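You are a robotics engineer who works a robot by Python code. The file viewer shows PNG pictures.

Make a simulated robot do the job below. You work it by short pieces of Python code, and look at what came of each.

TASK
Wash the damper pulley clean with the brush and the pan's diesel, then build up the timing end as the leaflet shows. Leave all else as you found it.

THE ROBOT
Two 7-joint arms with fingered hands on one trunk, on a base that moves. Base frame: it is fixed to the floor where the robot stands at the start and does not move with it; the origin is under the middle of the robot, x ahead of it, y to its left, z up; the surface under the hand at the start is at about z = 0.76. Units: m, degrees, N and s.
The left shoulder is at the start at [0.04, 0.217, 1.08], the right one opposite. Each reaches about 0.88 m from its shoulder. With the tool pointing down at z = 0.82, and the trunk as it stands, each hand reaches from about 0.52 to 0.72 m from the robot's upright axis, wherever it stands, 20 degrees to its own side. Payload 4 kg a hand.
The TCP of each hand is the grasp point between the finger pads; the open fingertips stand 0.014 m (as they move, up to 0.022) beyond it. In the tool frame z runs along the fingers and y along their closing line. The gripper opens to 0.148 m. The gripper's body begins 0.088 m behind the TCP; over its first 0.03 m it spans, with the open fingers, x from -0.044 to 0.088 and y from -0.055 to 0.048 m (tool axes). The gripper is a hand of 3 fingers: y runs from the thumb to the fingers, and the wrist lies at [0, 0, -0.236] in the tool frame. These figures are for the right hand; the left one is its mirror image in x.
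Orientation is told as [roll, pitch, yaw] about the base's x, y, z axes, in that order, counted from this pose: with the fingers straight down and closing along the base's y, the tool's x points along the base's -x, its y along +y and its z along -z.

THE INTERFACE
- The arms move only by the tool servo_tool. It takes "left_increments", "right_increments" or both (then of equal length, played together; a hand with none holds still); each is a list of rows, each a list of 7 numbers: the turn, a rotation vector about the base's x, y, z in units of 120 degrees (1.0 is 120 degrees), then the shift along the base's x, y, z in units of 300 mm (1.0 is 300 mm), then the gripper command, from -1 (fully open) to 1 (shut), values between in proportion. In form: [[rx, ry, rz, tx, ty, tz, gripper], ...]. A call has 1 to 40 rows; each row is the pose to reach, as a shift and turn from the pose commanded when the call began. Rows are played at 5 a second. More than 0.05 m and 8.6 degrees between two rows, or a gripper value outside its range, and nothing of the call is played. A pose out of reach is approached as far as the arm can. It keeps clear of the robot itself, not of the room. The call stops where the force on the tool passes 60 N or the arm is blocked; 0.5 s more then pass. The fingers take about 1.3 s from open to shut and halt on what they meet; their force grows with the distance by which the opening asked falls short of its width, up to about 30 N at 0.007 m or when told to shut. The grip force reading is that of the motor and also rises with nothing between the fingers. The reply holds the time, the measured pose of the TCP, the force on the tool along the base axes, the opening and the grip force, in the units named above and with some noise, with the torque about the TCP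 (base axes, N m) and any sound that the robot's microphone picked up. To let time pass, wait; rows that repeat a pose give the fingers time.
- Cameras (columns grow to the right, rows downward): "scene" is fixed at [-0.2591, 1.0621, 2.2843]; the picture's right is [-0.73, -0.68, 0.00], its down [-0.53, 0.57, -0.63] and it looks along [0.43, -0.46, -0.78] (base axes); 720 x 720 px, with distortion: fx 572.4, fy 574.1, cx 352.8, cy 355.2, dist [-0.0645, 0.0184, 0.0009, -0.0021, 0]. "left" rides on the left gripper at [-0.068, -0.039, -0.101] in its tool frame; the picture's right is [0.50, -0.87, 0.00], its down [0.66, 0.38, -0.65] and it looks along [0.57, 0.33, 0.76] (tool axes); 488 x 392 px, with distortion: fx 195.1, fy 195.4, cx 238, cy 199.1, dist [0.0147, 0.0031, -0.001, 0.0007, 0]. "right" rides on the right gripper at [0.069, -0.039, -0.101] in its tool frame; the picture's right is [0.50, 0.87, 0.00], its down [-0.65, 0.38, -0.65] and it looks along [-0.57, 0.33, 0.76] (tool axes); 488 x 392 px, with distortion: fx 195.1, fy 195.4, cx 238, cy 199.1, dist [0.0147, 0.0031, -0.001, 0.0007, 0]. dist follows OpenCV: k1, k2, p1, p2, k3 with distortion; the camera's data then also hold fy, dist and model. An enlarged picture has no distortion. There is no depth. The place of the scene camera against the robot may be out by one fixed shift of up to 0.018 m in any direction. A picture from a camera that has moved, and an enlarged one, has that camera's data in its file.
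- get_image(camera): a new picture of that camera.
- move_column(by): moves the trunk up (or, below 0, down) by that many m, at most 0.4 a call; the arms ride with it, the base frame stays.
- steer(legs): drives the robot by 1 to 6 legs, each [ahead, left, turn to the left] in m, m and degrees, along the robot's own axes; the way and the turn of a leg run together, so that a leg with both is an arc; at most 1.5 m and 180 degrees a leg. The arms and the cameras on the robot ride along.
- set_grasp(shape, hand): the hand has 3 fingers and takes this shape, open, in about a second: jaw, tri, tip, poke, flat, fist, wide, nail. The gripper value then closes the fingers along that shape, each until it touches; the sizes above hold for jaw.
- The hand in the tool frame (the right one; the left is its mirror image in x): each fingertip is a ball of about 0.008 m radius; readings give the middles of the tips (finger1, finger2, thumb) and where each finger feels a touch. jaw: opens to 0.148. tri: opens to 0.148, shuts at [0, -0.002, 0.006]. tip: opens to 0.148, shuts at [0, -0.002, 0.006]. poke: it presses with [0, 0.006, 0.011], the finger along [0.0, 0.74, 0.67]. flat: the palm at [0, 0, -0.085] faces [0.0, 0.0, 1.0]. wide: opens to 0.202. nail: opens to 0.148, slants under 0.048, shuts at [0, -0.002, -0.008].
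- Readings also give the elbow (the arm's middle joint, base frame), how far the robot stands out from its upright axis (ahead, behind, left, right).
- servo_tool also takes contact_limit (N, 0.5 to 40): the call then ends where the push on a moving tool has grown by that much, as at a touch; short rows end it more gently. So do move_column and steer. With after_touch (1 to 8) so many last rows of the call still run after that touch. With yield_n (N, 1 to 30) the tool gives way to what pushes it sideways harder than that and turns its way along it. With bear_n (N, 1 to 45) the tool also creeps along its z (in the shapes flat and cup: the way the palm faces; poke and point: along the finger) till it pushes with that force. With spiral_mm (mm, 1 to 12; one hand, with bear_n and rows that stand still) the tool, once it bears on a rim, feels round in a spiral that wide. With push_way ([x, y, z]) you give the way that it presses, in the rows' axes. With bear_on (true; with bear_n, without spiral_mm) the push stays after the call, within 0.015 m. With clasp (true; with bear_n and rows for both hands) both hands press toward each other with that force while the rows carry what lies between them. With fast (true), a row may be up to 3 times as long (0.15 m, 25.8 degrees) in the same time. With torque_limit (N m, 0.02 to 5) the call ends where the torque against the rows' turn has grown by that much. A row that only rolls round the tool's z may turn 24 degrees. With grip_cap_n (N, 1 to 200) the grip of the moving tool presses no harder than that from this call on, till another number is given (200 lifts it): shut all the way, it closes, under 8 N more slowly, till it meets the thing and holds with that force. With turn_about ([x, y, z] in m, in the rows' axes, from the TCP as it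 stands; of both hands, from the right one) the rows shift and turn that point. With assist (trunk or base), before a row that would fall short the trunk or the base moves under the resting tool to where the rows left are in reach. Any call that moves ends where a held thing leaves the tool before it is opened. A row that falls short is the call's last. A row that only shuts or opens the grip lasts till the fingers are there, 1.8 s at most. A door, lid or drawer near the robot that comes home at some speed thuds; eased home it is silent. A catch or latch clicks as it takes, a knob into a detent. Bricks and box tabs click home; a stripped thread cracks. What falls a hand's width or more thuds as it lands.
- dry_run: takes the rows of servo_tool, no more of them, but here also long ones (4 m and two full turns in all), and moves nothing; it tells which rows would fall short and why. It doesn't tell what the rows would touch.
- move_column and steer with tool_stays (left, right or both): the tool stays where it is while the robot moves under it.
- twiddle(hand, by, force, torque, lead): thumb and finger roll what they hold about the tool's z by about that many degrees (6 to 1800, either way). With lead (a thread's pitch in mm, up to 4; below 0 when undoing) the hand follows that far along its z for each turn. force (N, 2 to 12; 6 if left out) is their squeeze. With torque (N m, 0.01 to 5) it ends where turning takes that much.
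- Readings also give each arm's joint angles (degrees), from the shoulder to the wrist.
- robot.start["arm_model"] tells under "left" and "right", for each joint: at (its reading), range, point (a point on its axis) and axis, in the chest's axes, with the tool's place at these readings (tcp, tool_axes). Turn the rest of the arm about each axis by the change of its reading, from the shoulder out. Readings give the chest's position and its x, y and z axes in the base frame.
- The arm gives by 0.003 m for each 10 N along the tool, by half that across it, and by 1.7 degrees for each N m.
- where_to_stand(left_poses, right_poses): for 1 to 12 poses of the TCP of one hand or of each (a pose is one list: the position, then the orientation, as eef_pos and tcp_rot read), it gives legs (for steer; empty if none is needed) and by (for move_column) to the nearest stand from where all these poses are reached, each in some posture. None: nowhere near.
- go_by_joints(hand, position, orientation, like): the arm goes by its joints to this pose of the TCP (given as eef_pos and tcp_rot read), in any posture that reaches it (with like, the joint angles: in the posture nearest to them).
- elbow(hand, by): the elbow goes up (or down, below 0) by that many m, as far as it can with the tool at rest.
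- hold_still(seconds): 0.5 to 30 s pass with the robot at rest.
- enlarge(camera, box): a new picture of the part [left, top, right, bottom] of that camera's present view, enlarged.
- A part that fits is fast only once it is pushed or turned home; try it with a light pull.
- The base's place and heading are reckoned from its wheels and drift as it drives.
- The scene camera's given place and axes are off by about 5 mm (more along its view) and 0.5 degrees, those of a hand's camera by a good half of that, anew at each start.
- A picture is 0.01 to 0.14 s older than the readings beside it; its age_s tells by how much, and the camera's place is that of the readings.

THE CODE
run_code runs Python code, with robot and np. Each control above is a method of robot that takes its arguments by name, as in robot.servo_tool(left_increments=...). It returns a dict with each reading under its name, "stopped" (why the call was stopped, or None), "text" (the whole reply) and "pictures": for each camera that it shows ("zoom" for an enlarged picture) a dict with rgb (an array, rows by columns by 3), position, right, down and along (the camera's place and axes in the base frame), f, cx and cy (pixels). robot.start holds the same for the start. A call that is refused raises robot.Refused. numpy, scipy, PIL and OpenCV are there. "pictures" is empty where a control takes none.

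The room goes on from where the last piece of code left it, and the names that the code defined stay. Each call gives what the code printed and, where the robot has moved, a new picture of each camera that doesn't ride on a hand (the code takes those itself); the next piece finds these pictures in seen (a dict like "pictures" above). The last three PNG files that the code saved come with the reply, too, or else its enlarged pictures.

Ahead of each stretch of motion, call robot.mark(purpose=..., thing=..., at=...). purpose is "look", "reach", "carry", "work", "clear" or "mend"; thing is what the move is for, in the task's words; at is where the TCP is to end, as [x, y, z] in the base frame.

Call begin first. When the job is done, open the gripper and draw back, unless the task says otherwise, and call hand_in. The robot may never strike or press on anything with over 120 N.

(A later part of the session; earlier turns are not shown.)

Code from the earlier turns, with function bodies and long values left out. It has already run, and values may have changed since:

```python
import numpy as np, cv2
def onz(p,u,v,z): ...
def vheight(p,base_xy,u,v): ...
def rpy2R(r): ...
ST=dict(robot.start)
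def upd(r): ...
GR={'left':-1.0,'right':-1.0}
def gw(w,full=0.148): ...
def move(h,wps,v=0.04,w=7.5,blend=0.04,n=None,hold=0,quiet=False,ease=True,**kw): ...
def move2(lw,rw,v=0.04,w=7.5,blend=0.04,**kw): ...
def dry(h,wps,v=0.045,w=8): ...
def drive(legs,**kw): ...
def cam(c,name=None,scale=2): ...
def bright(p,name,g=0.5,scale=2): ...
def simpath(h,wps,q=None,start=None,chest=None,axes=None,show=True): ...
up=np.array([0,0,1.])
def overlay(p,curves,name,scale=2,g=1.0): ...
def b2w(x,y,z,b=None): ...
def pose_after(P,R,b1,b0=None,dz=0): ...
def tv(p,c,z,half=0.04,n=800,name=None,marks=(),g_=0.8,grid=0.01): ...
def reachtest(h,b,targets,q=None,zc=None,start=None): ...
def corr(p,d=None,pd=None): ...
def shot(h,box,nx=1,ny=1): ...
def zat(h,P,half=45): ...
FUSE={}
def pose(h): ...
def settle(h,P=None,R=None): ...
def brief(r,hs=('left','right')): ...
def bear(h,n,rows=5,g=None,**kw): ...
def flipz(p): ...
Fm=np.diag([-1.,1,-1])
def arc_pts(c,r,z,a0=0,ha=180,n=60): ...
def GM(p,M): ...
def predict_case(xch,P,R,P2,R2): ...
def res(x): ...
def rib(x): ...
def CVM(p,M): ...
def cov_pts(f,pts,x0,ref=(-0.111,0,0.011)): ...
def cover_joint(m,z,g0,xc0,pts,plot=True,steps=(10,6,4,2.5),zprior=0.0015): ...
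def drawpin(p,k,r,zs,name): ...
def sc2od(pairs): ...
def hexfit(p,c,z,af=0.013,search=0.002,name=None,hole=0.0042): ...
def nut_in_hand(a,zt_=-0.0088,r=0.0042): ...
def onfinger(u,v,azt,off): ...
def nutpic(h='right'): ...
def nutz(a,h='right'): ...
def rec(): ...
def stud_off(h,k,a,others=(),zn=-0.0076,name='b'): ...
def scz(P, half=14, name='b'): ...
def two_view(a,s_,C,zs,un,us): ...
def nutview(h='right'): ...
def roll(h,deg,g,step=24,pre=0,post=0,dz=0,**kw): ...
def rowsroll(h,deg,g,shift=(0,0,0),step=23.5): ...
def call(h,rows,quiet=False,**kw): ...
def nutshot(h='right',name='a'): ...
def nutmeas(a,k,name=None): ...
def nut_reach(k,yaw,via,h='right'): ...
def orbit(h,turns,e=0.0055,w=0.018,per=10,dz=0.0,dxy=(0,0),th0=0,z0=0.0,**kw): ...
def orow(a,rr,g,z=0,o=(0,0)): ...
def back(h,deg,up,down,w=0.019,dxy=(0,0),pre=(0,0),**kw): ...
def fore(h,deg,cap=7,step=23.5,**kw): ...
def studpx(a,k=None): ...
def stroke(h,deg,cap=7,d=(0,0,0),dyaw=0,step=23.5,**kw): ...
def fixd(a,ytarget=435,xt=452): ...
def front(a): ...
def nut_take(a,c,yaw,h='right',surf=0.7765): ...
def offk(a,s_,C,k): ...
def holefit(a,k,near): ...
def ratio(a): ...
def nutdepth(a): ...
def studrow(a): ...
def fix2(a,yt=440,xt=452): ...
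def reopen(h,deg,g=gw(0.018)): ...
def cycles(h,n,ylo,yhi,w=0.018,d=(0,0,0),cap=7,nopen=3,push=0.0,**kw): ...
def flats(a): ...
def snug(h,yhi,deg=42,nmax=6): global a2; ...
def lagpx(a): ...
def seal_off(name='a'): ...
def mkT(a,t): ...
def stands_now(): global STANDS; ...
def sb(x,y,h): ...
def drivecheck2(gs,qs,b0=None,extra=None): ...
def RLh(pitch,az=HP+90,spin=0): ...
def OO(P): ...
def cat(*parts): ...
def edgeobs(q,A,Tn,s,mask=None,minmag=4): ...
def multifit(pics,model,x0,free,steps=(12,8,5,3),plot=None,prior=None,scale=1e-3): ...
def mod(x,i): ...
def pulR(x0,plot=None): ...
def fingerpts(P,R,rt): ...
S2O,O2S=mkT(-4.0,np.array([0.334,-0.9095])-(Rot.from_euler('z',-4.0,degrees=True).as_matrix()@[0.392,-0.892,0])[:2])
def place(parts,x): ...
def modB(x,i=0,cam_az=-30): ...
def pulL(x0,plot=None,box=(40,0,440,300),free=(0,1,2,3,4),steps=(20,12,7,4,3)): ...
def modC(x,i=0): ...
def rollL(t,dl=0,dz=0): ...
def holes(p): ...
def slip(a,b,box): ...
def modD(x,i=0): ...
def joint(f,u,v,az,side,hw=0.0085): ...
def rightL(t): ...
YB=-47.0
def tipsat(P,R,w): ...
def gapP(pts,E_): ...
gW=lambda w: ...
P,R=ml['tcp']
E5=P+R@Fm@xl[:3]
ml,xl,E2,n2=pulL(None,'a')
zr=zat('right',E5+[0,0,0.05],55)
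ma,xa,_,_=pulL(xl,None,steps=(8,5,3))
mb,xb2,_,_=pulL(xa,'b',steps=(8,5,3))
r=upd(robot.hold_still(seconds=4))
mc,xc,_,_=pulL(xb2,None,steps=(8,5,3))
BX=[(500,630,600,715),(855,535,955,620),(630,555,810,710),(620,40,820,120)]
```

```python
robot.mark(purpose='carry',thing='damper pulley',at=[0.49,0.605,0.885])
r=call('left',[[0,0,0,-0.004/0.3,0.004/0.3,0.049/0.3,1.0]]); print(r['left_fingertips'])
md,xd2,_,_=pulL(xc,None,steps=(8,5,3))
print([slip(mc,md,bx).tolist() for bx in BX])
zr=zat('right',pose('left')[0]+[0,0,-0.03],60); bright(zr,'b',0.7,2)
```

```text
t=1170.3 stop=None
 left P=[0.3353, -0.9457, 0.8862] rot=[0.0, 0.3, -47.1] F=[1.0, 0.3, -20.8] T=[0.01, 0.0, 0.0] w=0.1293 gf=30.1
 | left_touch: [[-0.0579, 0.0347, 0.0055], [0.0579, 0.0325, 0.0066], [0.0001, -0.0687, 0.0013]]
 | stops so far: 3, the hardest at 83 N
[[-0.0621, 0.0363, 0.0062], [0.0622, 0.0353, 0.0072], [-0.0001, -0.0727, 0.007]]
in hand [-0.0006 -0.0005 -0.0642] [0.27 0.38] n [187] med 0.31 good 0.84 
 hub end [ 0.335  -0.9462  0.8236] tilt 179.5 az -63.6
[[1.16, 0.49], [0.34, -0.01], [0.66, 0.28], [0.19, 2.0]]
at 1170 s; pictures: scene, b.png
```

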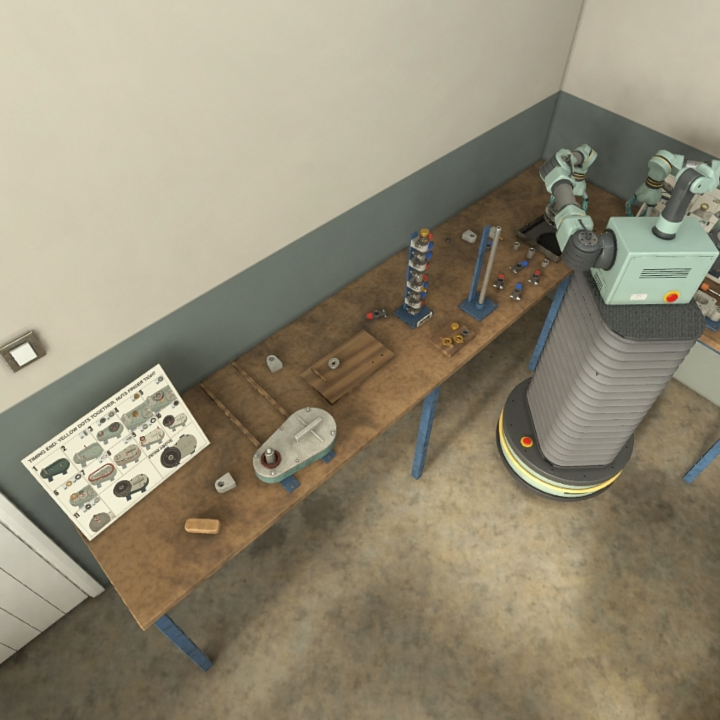

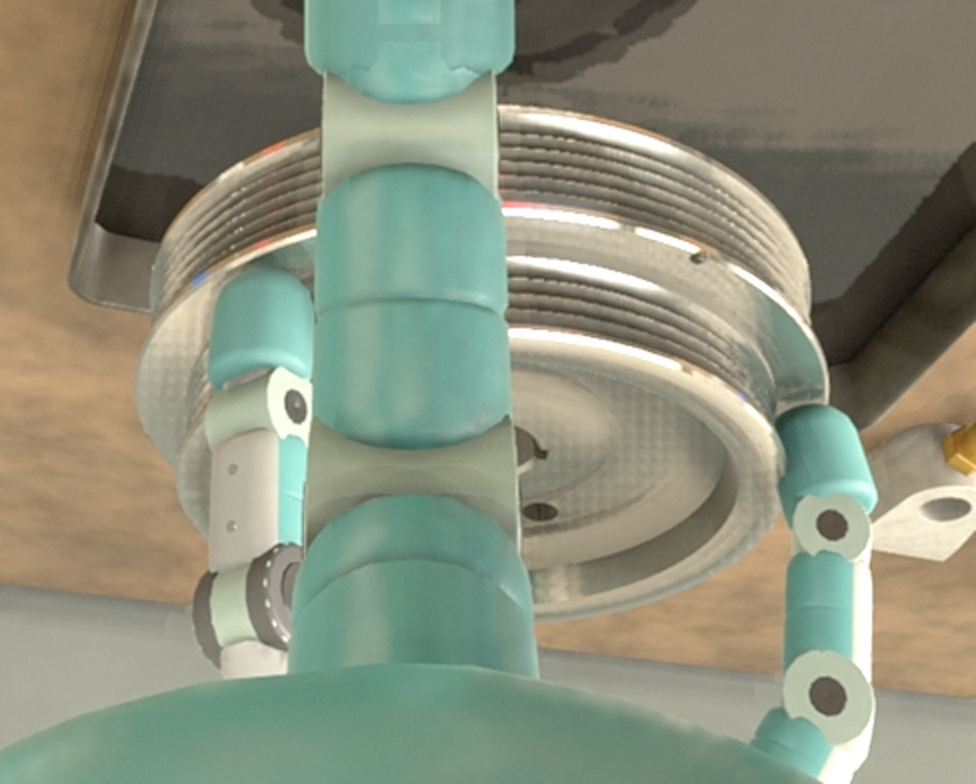

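```python
fd=flipz(md); zf=xd2[2]+0.057
v=tv(fd,xd2[:3],zf,half=0.022,n=700,name='a',marks=[(xd2[0],xd2[1],0.0139)],grid=0.005,g_=0.6)
for u_,v_ in [(693,691),(715,694),(551,671),(905,577)]:
    d=onz(fd,u_,v_,zf if u_ in(693,715) else zf-0.003)-xd2[:3]; print(np.round(d[:2]*1e3,1),np.degrees(np.arctan2(d[1],d[0])).round(1))
H0=ST['robot x, y, heading'][2]
STANDS=[(0.372,-0.362,1.135,0.012),(0.413,-0.374,1.12,0.016),(0.546,-0.18,1.15,0.055),(0.586,-0.183,1.12,0.02)]
PLn,_=pose('left')
LW=[(PLn+[-0.03,0.03,0.05],[0,0,H0+20],None),(b2w(0.37,0.12,0.99),[0,0,H0+120],None)]
RW=[(b2w(0.40,-0.38,0.95),[0,0,H0+50],gw(0.03))]
qL=simpath('left',LW); qR=simpath('right',RW); dry('left',LW); print(np.round(LW[-1][0],3),np.round(RW[-1][0],3))
NB=S2O([0.701,-0.548,0.76]); print('nut',NB)
for gs in ([(-0.20,-0.43,-8),(-0.05,-0.43,23)],[(-0.18,-0.44,-15),(-0.16,-0.42,10),(-0.05,-0.43,23)]):
    legs=drivecheck2(gs,{'left':qL,'right':qR},extra={'left':0.085})
for bb in [(-0.05,-0.43,23),(-0.05,-0.40,27)]:
    st=pose_after(RW[-1][0],rpy2R(RW[-1][1]),bb); reachtest('right',bb,[('nut',NB+[0,0,0.003],75)],qR,start=st)
```

```text
[-9.6 11.7] 129.3
[-12.5   8.2] 146.9
[ 7.6 35.8] 78.1
[ -7.6 -35.4] -102.1
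left q [ 120.   32. -112.  127.  -97.   84.   93.] elbow [ 0.424 -0.499  1.308] err 0.0001 clear (0.096, [0.29, -0.45, 1.24], (0.372, -0.362))
right q [ 109.   71. -108.  117. -118.  105.   51.] elbow [-0.384 -0.997  1.197] err 0.0001 clear (0.597, [-0.22, -0.67, 1.16], (0.372, -0.362))
dry: every row is in reach
left fingertips at the last pose, as now bent (base frame): [[0.236, -0.629, 0.987], [0.195, -0.746, 0.985], [0.318, -0.724, 0.986]]
[ 0.249 -0.701  0.99 ] [-0.11 -1.05  0.95]
nut [ 0.66624352 -0.58789272  0.76      ]
left (0.065, [0.29, -0.4, 1.03], (0.372, -0.362), [-0.17, -0.44, -16.26])
right (0.183, [0.46, -0.62, 1.04], (0.413, -0.374), [-0.05, -0.43, 23.0])
[[-0.139, 0.004, 41.3], [0.151, -0.02, 31.0]] min scene x -0.174
left (0.064, [0.28, -0.36, 1.03], (0.372, -0.362), [-0.18, -0.44, -11.25])
right (0.183, [0.46, -0.62, 1.04], (0.413, -0.374), [-0.05, -0.43, 23.0])
[[-0.115, -0.002, 34.3], [0.019, 0.021, 25.0], [0.103, -0.041, 13.0]] min scene x -0.154
  nut        q [  79.   38. -105.   43. -103.   82.   19.] elbow [ 0.42 -0.68  1.09] err 0.000 clr 0.185
  nut        q [  79.   48. -106.   50. -102.   79.   21.] elbow [ 0.42 -0.68  1.1 ] err 0.000 clr 0.13
at 1170 s; pictures: scene, a.png
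```

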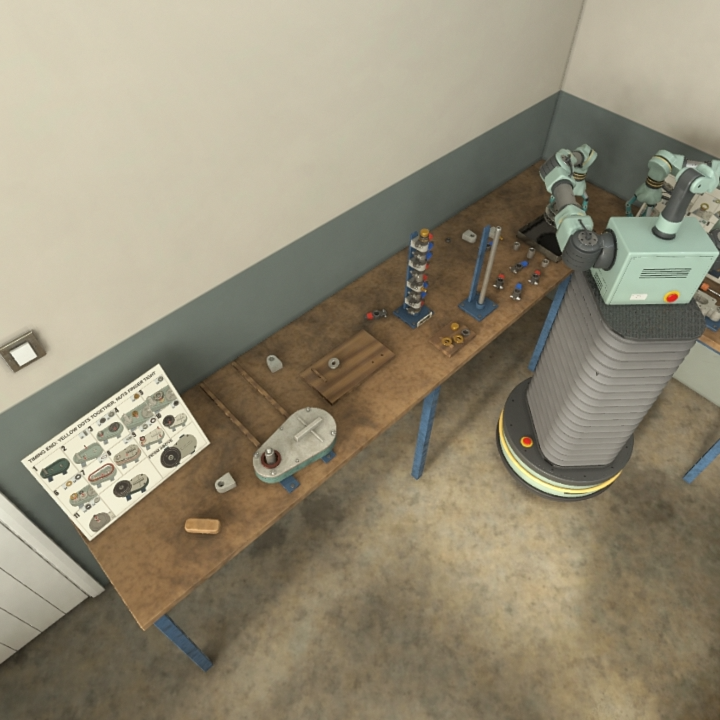

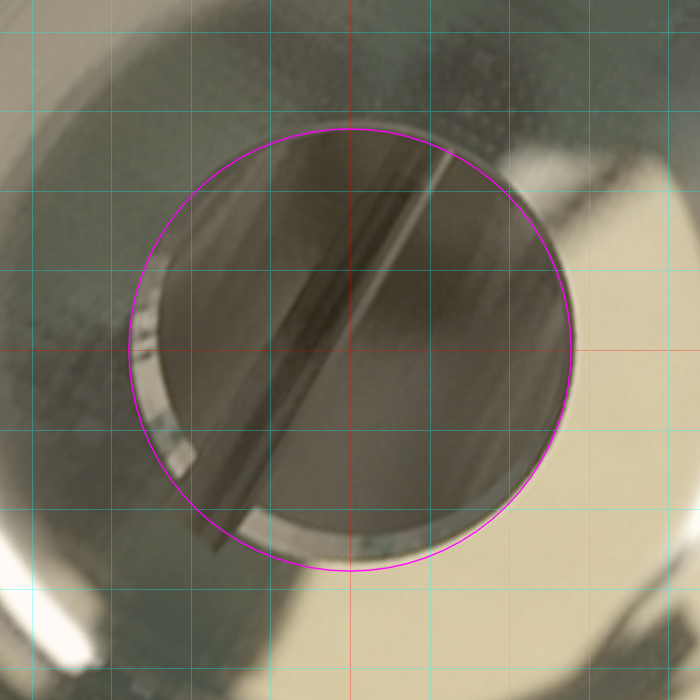

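```python
KWF=138.2
r=upd(robot.set_grasp(shape='nail',hand='right')); GR['right']=-1; FUSE.clear()
r=move2(LW,RW,v=0.025,w=6.5); print(r['left_fingertips'],r['left_elbow'],r['right_elbow'])
me,xe,_,_=pulL(xd2,'a',steps=(8,5,3))
legs=drivecheck2([(-0.205,-0.43,-8),(-0.05,-0.425,24)],{'left':ST['left_joint angles'],'right':ST['right_joint angles']},extra={'left':0.085})
```

```text
t=1177.3 stop=None
 left P=[0.2493, -0.6997, 0.9951] rot=[0.0, -0.5, 70.9] F=[-0.9, -0.1, -21.9] T=[0.0, 0.0, 0.0] w=0.1292 gf=30.0
 right P=[-0.1103, -1.0503, 0.9523] rot=[-0.1, -0.3, 1.1] F=[-0.8, -0.9, 0.0] T=[0.04, -0.04, 0.03] w=0.0293 gf=0.1
 | left_touch: [[-0.0578, 0.0342, 0.0058], [0.0586, 0.0329, 0.0062], [0.0001, -0.0692, 0.0007]]
 | stops so far: 3, the hardest at 83 N
[[-0.0621, 0.0363, 0.0062], [0.0622, 0.0353, 0.0072], [-0.0001, -0.0727, 0.007]] [0.4204, -0.4915, 1.3114] [-0.3881, -0.9914, 1.1956]
in hand [-0.0006 -0.0007 -0.0649] [0.16 0.3 ] n [174] med 0.29 good 0.91 
 hub end [ 0.2499 -0.6996  0.9303] tilt 179.6 az -99.5
left (0.07, [0.28, -0.4, 1.04], (0.372, -0.362), [-0.18, -0.44, -16.26])
right (0.17, [0.46, -0.61, 1.11], (0.413, -0.374), [-0.05, -0.42, 24.0])
[[-0.143, 0.002, 41.3], [0.156, -0.017, 32.0]] min scene x -0.179
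at 1177 s; pictures: scene, a.png
```

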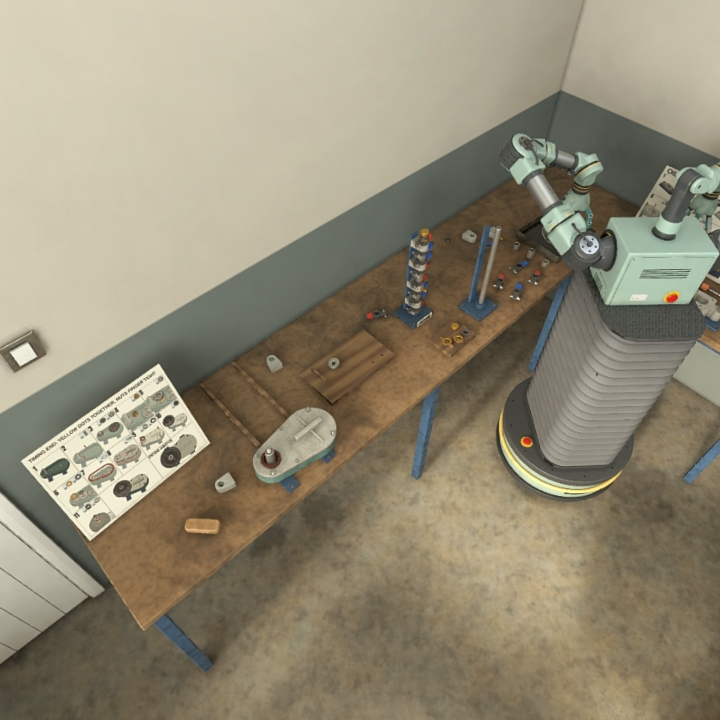

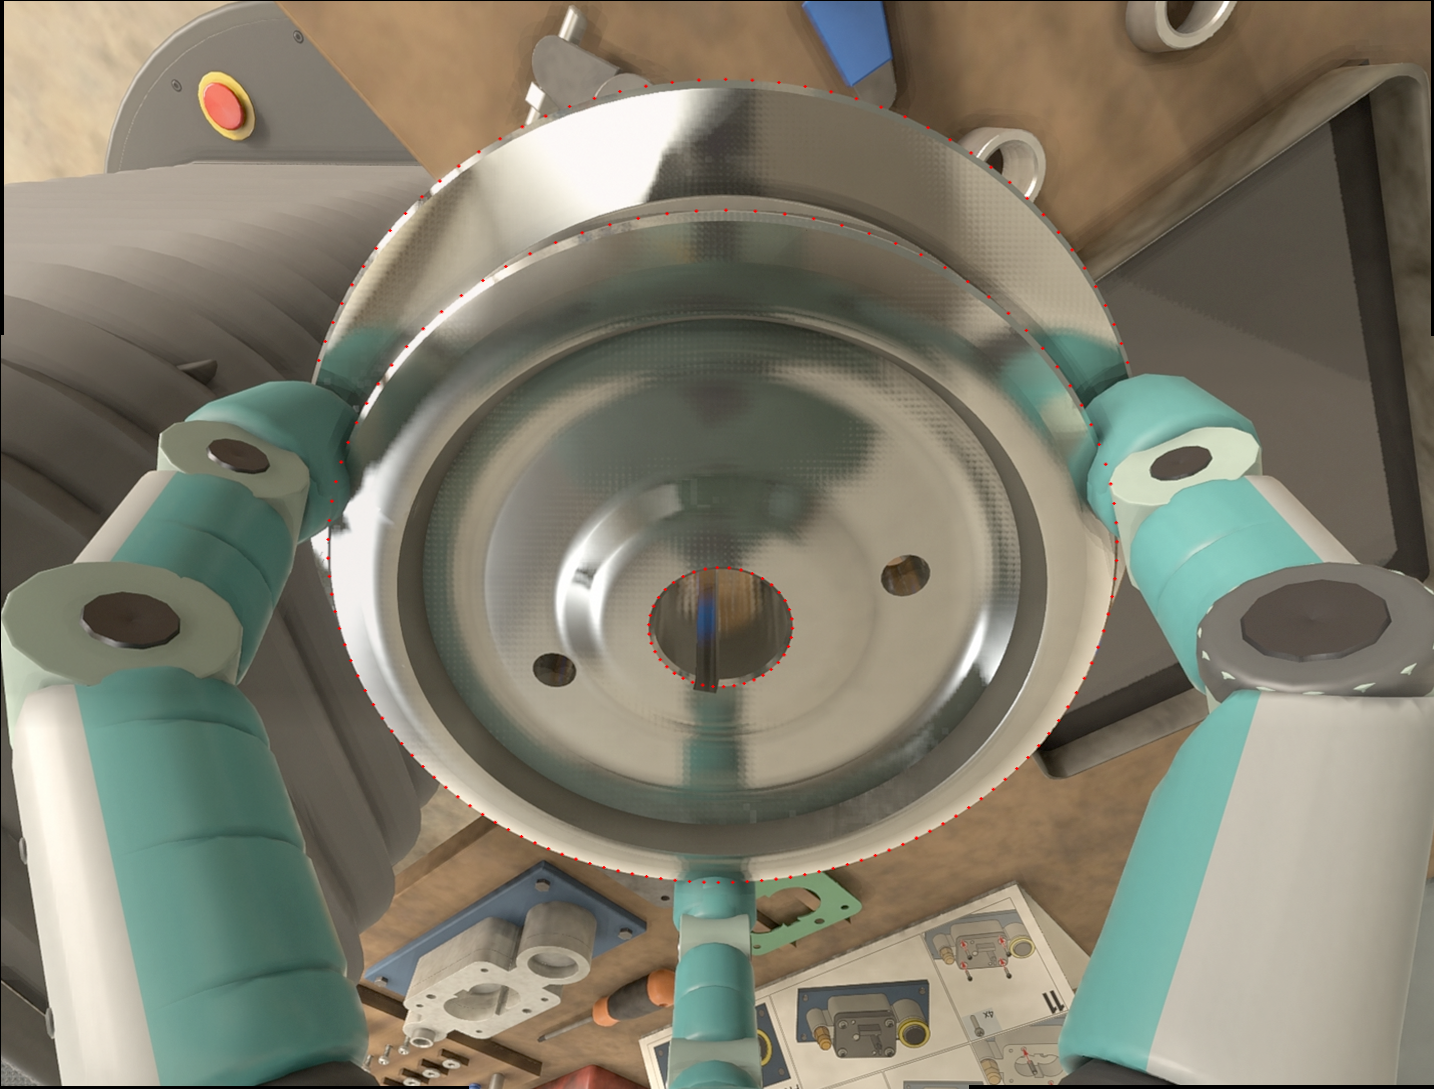

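```python
robot.mark(purpose='reach',thing='big dark nut',at=[0.666,-0.588,0.763])
r=drive([legs[0]]); print(r['left_fingertips'])
mf,xf,_,_=pulL(xe,'a',steps=(8,5,3)); print([slip(me,mf,bx).tolist() for bx in BX])
```

```text
t=1180.8 stop=None
 left P=[0.178, -0.3634, 0.9937] rot=[0.0, -0.5, 112.0] F=[0.0, -0.3, -22.9] T=[-0.01, -0.02, 0.03] w=0.1293 gf=29.7
 right P=[0.136, -0.8628, 0.9525] rot=[-0.1, -0.2, 41.9] F=[-0.1, 0.5, -0.5] T=[0.0, 0.01, 0.01] w=0.0293 gf=0.1
 | left_touch: [[-0.0579, 0.0341, 0.0053], [0.0583, 0.0332, 0.0066], [-0.0002, -0.0694, 0.0014]]
 | stops so far: 3, the hardest at 83 N
 base [-0.206, -0.428, -8.4] chest [-0.2033, -0.429, 1.1563] out [0.467, 0.276, 0.456, 0.626]
[[-0.0621, 0.0363, 0.0062], [0.0622, 0.0353, 0.0072], [-0.0001, -0.0727, 0.007]]
in hand [-0.0007 -0.0009 -0.0651] [0.1  0.26] n [176] med 0.31 good 0.82 
 hub end [ 0.1783 -0.3614  0.93  ] tilt 179.6 az -54.3
[[1.07, -0.27], [0.9, -0.02], [0.83, -0.54], [1.99, 1.16]]
at 1181 s; pictures: scene, a.png
```

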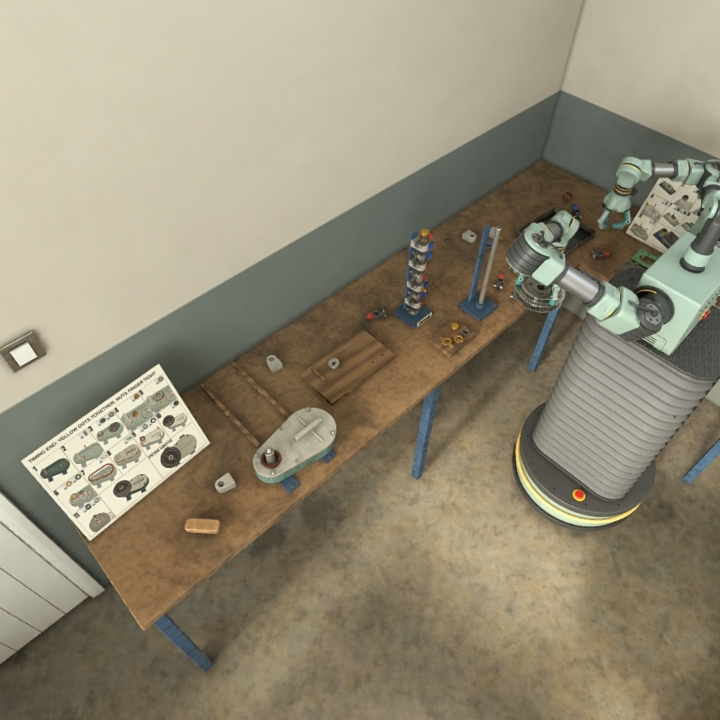

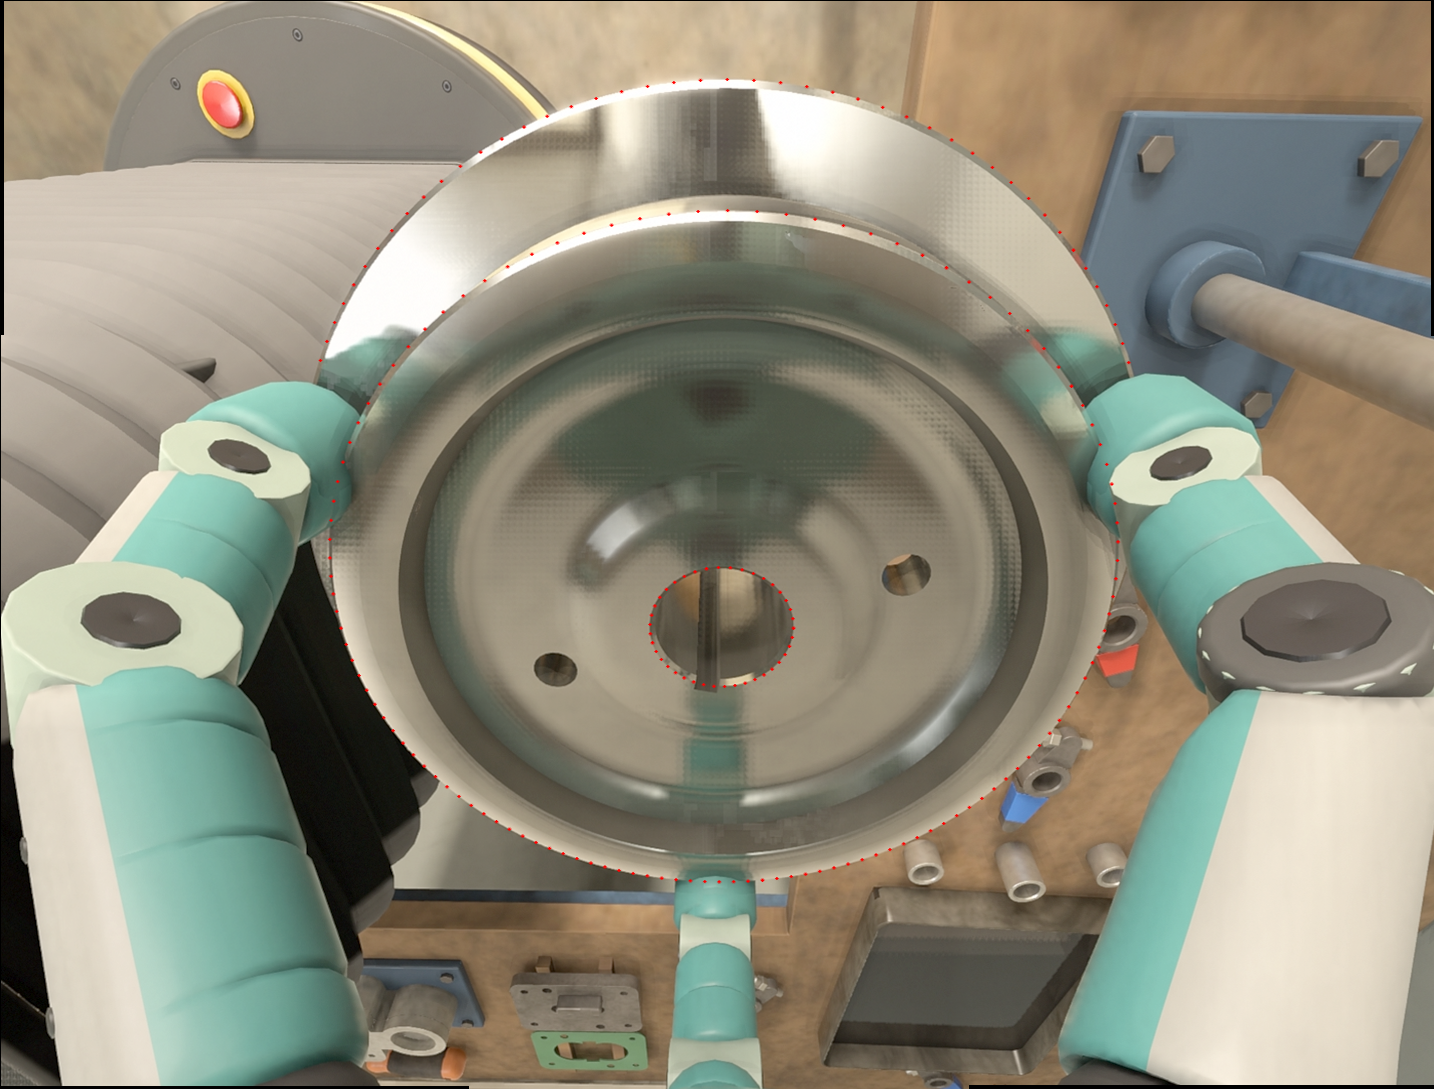

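```python
c=corr(mf); print('edge',onz(c,935,5,0.76).round(3),onz(c,918,118,0.76).round(3),'corner',onz(c,790,932,0.76).round(3),'standB',onz(c,1218,295,0.785).round(3))
legs=drivecheck2([(-0.05,-0.425,24)],{'left':ST['left_joint angles'],'right':ST['right_joint angles']},extra={'left':0.085})
ex=onz(c,918,118,0.76)[0]
if ex>0.225:
    r=drive(legs)
    mg,xg,_,_=pulL(xf,None,steps=(8,5,3))
    a=zat('right',NB,60); bright(a,'a',0.7,2); pr=cam('right','b',2)
```

```text
edge [ 0.265 -0.269  0.76 ] [ 0.261 -0.298  0.76 ] corner [ 0.176 -0.838  0.76 ] standB [ 0.374 -0.368  0.785]
left (0.083, [0.2, -0.3, 1.0], (0.372, -0.362), [-0.15, -0.44, 2.94])
right (0.17, [0.46, -0.61, 1.05], (0.413, -0.374), [-0.05, -0.42, 24.0])
[[0.157, -0.018, 32.4]] min scene x -0.172
t=1182.9 stop=None
 left P=[0.2392, -0.1667, 0.9954] rot=[-0.1, -0.6, 143.9] F=[-0.2, -0.4, -22.2] T=[-0.05, 0.01, 0.02] w=0.1293 gf=29.9
 right P=[0.4683, -0.6125, 0.9538] rot=[-0.2, -0.5, 73.9] F=[0.5, -0.9, 0.3] T=[0.04, -0.01, 0.01] w=0.0293 gf=0.1
 | left_touch: [[-0.0577, 0.0339, 0.006], [0.0581, 0.0329, 0.007], [-0.0002, -0.0682, 0.0017]]
 | stops so far: 3, the hardest at 83 N
 base [-0.0502, -0.4269, 23.5] chest [-0.0456, -0.4253, 1.1545] out [0.465, 0.276, 0.455, 0.627]
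in hand [-0.0006 -0.0011 -0.0651] [-0.01  0.17] n [171] med 0.27 good 0.87 
 hub end [ 0.2412 -0.1652  0.9314] tilt 179.5 az -75.6
at 1183 s; pictures: scene, a.png, b.png
```

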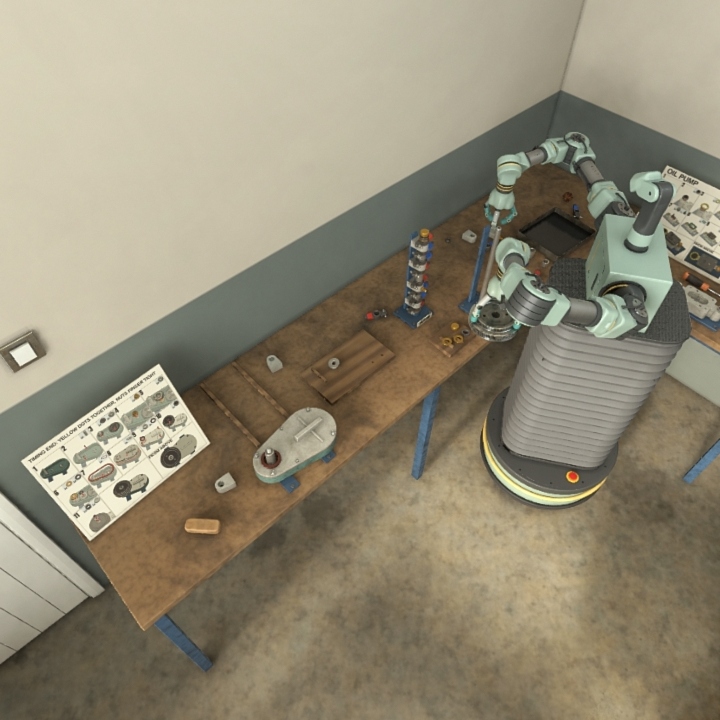

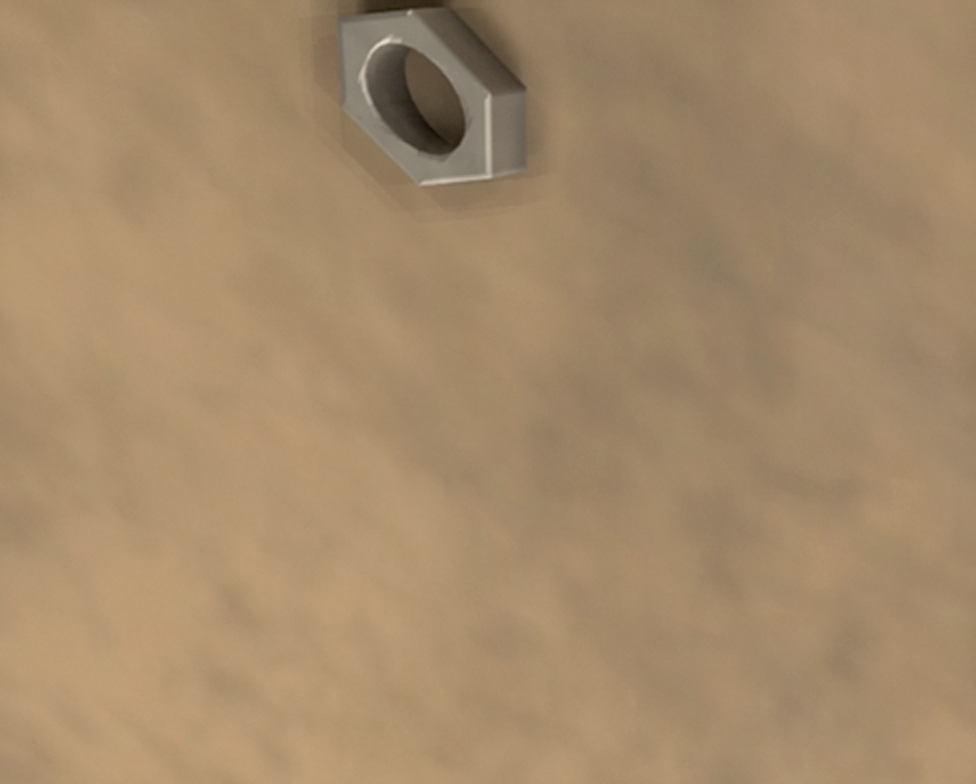

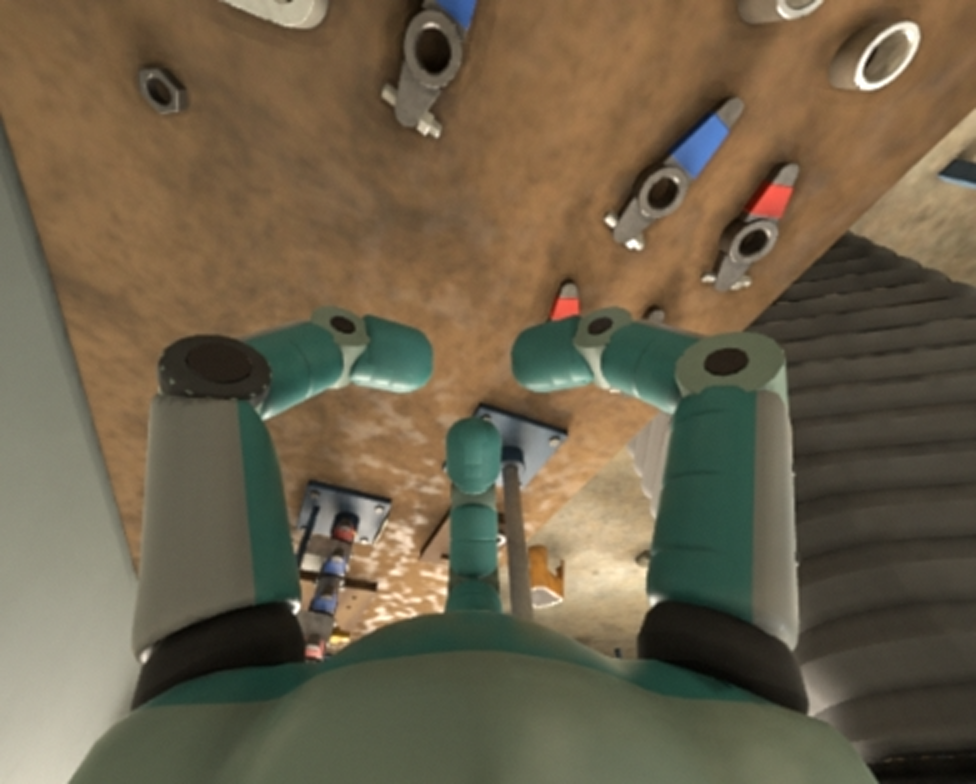

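```python
c=corr(a); V=np.array([onz(c,u/2,v/2,0.771) for u,v in [(341,18),(410,12),(487,96),(489,176),(420,184),(345,108)]]); cN=V.mean(0)
an=np.degrees(np.arctan2(*(V-cN)[:,1::-1].T)); fa=(np.degrees(np.angle(np.exp(6j*np.radians(an)).mean()))/6+30)%60
print(cN.round(4),np.linalg.norm(V-cN,axis=1).round(4),an.round(0),'flat normal',fa, 'bottom corner',vheight(c,V[2][:2],525/2,88/2))
YN=fa-30+60*round((80-(fa-30))/60); print('yaw',YN)
g=gw(0.030); wp=[([cN[0]-0.05,cN[1]-0.005,0.87],[0,0,YN],g),([cN[0],cN[1],0.815],None,g),([cN[0],cN[1],0.795],None,g)]
simpath('right',wp); d=dry('right',wp)
if 'every row' in d['text']:
    robot.mark(purpose='reach',thing='big dark nut',at=[float(cN[0]),float(cN[1]),0.761])
    r=move('right',wp,v=0.04,blend=0.03)
    a=zat('right',cN,36); cN2,az,v=hexfit(corr(a),cN,0.771,af=0.019,search=0.004,name='a',hole=0.0062); print(cN2.round(4),round(az,1),a['tcp'][0].round(4)); bright(a,'b',0.7,2)
    print(pulL(xg,None,steps=(8,5,3))[1][:3])
```

```text
[ 0.6624 -0.6307  0.771 ] [0.0107 0.0106 0.0104 0.0107 0.0107 0.0107] [ -44. -100. -163.  139.   79.   19.] flat normal 48.14229487990799 bottom corner [ 0.65247795 -0.63398316  0.76096014]
yaw 78.142294879908
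right q [  84.   47. -107.   53. -104.   84.   16.] elbow [ 0.416 -0.73   1.118] err 0.0001 clear (0.178, [0.48, -0.61, 1.04], (0.413, -0.374))
dry: every row is in reach
right fingertips at the last pose, as now bent (base frame): [[0.65, -0.646, 0.801], [0.658, -0.607, 0.801], [0.688, -0.634, 0.801]]
t=1185.2 stop=None
 right P=[0.6645, -0.6306, 0.7926] rot=[-0.1, 0.3, 78.1] F=[-0.1, 0.1, -0.7] T=[0.0, 0.0, 0.02] w=0.0293 gf=0.0
 | stops so far: 3, the hardest at 83 N
[ 0.6621 -0.6313  0.771 ] 50.5 [ 0.6664 -0.6309  0.7922]
in hand [-0.0006 -0.0011 -0.0652] [-0.    0.15] n [171] med 0.25 good 0.89 
 hub end [ 0.2427 -0.165   0.9301] tilt 179.5 az -45.2
[-0.00058481 -0.00109117 -0.06516958]
at 1185 s; pictures: scene, a.png, b.png
```

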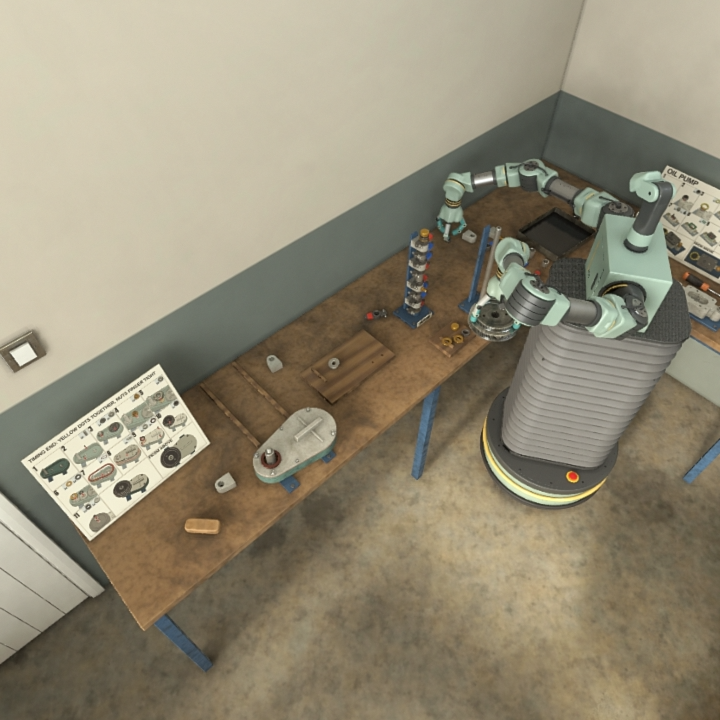

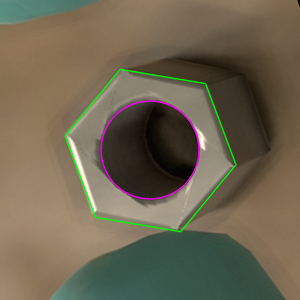

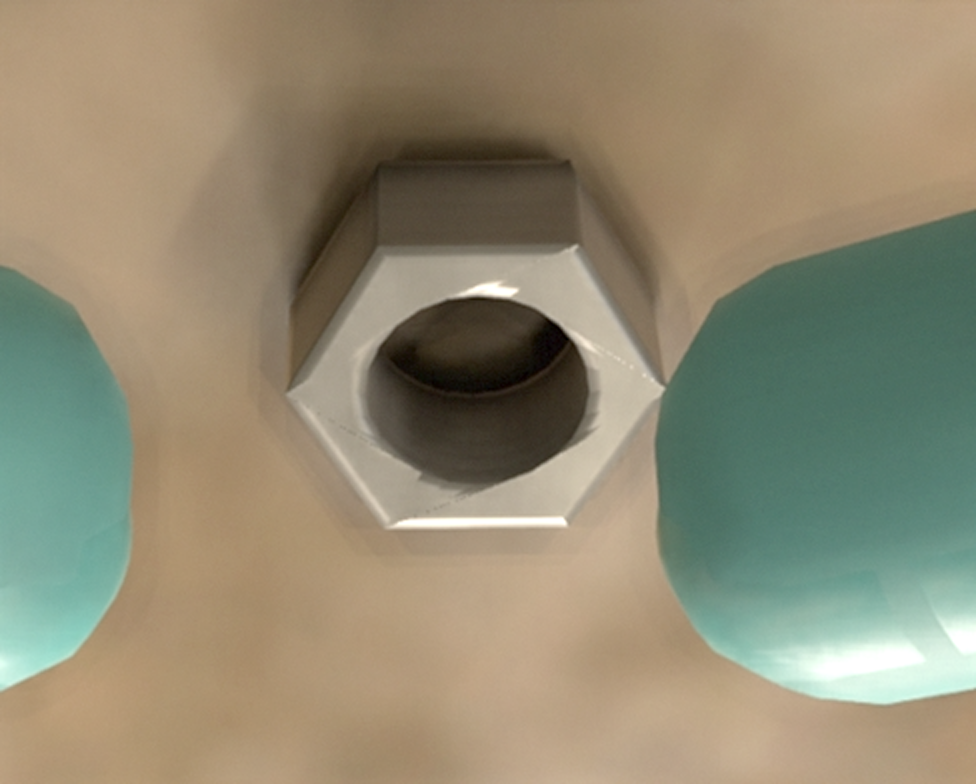

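```python
h='right'; settle(h,*a['tcp']); YN=80; surf=0.761
r=move(h,[([cN2[0],cN2[1],surf+0.018],[0,0,YN],gw(0.029)),([cN2[0],cN2[1],surf+0.001],None,None)],v=0.010,blend=0.004,contact_limit=4)
r=bear(h,4.5,3)
if r[h+'_ft_force'][2]<2: r=bear(h,4.5,3)
a=zat('right',cN2,45); cN3,az,v=hexfit(corr(a),cN2,0.771,af=0.0188,search=0.003,hole=0.0062); print(cN3.round(4),round(az,1),a['tcp'][0].round(4)); bright(a,'b',0.7,2)
```

```text
t=1186.9 stop=None
 right P=[0.6617, -0.6298, 0.7637] rot=[0.0, -0.1, 80.0] F=[-0.1, -0.6, 0.0] T=[-0.04, 0.04, 0.02] w=0.0295 gf=0.0
 | stops so far: 3, the hardest at 83 N
t=1188.1 stop=None
 right P=[0.6628, -0.6291, 0.7598] rot=[-0.1, -0.2, 80.0] F=[-0.8, -0.2, 4.1] T=[-0.03, 0.01, -0.01] w=0.0299 gf=0.0
 | right_mean force: [-0.13, -0.05, 2.34]
 | right_touch: [[0.0178, 0.0086, -0.0008], [-0.0147, 0.0099, -0.0012], [-0.001, -0.0223, -0.0006]]
 | stops so far: 3, the hardest at 83 N
[ 0.6615 -0.6306  0.771 ] 48.0 [ 0.662  -0.6298  0.7592]
at 1188 s; pictures: scene, b.png
```

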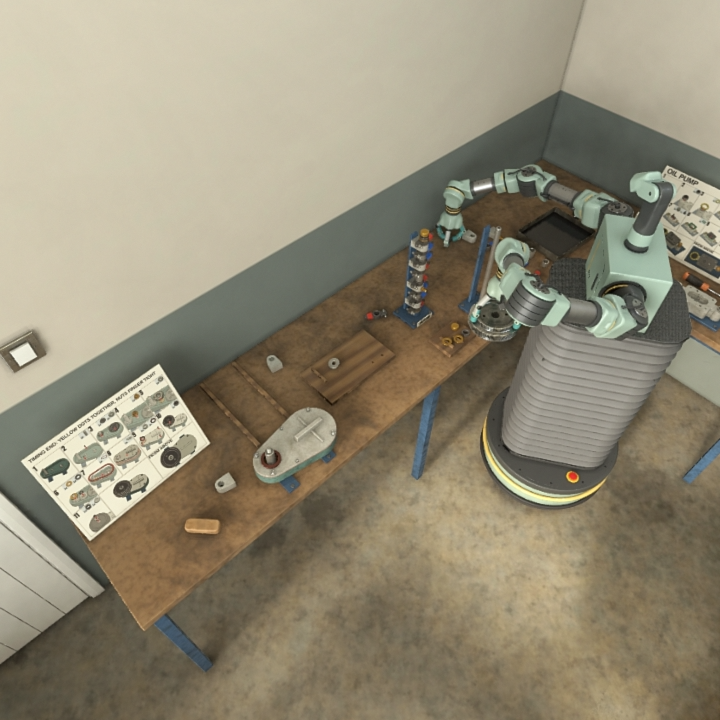

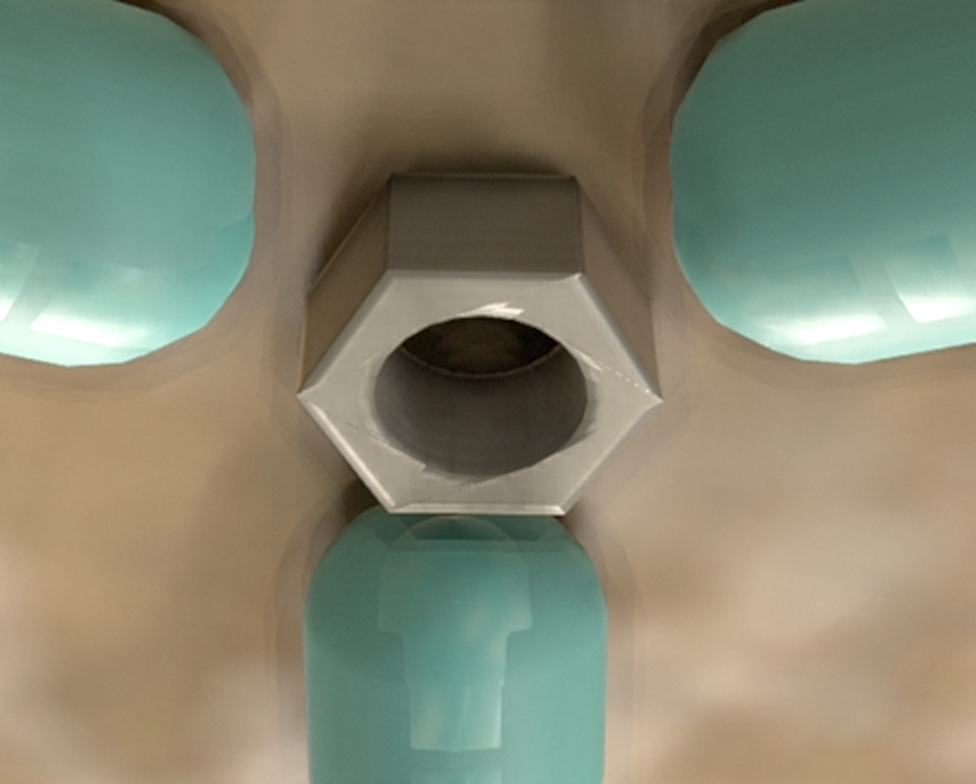

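```python
r=bear(h,3,3,g=1.0,grip_cap_n=4); print(r['right_fingertips'])
robot.mark(purpose='carry',thing='big dark nut',at=[0.49,0.605,0.905])
r=call(h,[[0,0,0,0,0,z/0.3,1.0] for z in (0.005,0.013,0.024)]); print(r['right_fingertips'])
def nutin(name=None,z0=0.0105):
    a=shot('right',[193,150,283,222]); f=flipz(a)
    hexp=lambda x:np.array([[x[6]/np.sqrt(3)*np.cos(t),x[6]/np.sqrt(3)*np.sin(t),0] for t in np.radians(np.arange(7)*60)])
    def md(x,i=0):
        V=hexp(x); A=np.vstack([np.linspace(V[k],V[k+1],12)[2:-2] for k in range(6)]); T=np.vstack([np.tile((V[k+1]-V[k])/np.linalg.norm(V[k+1]-V[k]),(8,1)) for k in range(6)])
        return place([(A,T),arc_pts([0,0],x[7],0,n=40)],x)
    c0,az0,_=hexfit(f,[0,0],z0,af=0.0188,search=0.003,hole=0.0062)
    x,s=multifit([f],md,[*c0,0,0,az0-30,0.0188,0.0062],(0,1,2,3,4,5),steps=(6,4,3),scale=[1e-3]*3+[1]*3+[1e-3]*2,prior=[0.002]*3+[3,3,5,1,1])
    if name: overlay(f,[md(x)[0]],name,scale=2,g=0.7)
    print('nut top in hand',x[:3].round(4),x[3:6].round(1),s); return a,x
an_,xn=nutin('a')
```

```text
t=1189.4 stop=None
 right P=[0.6617, -0.6303, 0.7581] rot=[0.0, -0.2, 80.0] F=[-0.5, -0.2, 2.3] T=[0.01, 0.0, -0.01] w=0.0175 gf=4.1
 | right_mean force: [-0.28, -0.01, 4.25]
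 | right_touch: [[0.0099, 0.0046, -0.0065], [-0.0093, 0.0061, -0.0074], [-0.0004, -0.0122, -0.0062]]
 | stops so far: 3, the hardest at 83 N
[[0.0129, 0.0063, -0.0092], [-0.014, 0.008, -0.0091], [0.0003, -0.0161, -0.0088]]
t=1190.9 stop=None
 right P=[0.6609, -0.6314, 0.7815] rot=[0.0, -0.1, 80.0] F=[0.0, -1.3, 0.4] T=[-0.01, 0.02, 0.01] w=0.0166 gf=4.4
 | right_touch: [[0.0082, 0.0043, -0.008], [-0.0097, 0.0048, -0.0081], [0.0003, -0.0103, -0.0089]]
 | stops so far: 3, the hardest at 83 N
[[0.0134, 0.0088, -0.0085], [-0.0146, 0.0075, -0.0079], [0.0003, -0.0161, -0.0088]]
nut top in hand [-0.0001 -0.0007  0.0116] [-0.5  0.2 -1.2] n [58] med 0.53 good 0.68
at 1191 s; pictures: scene, a.png
```

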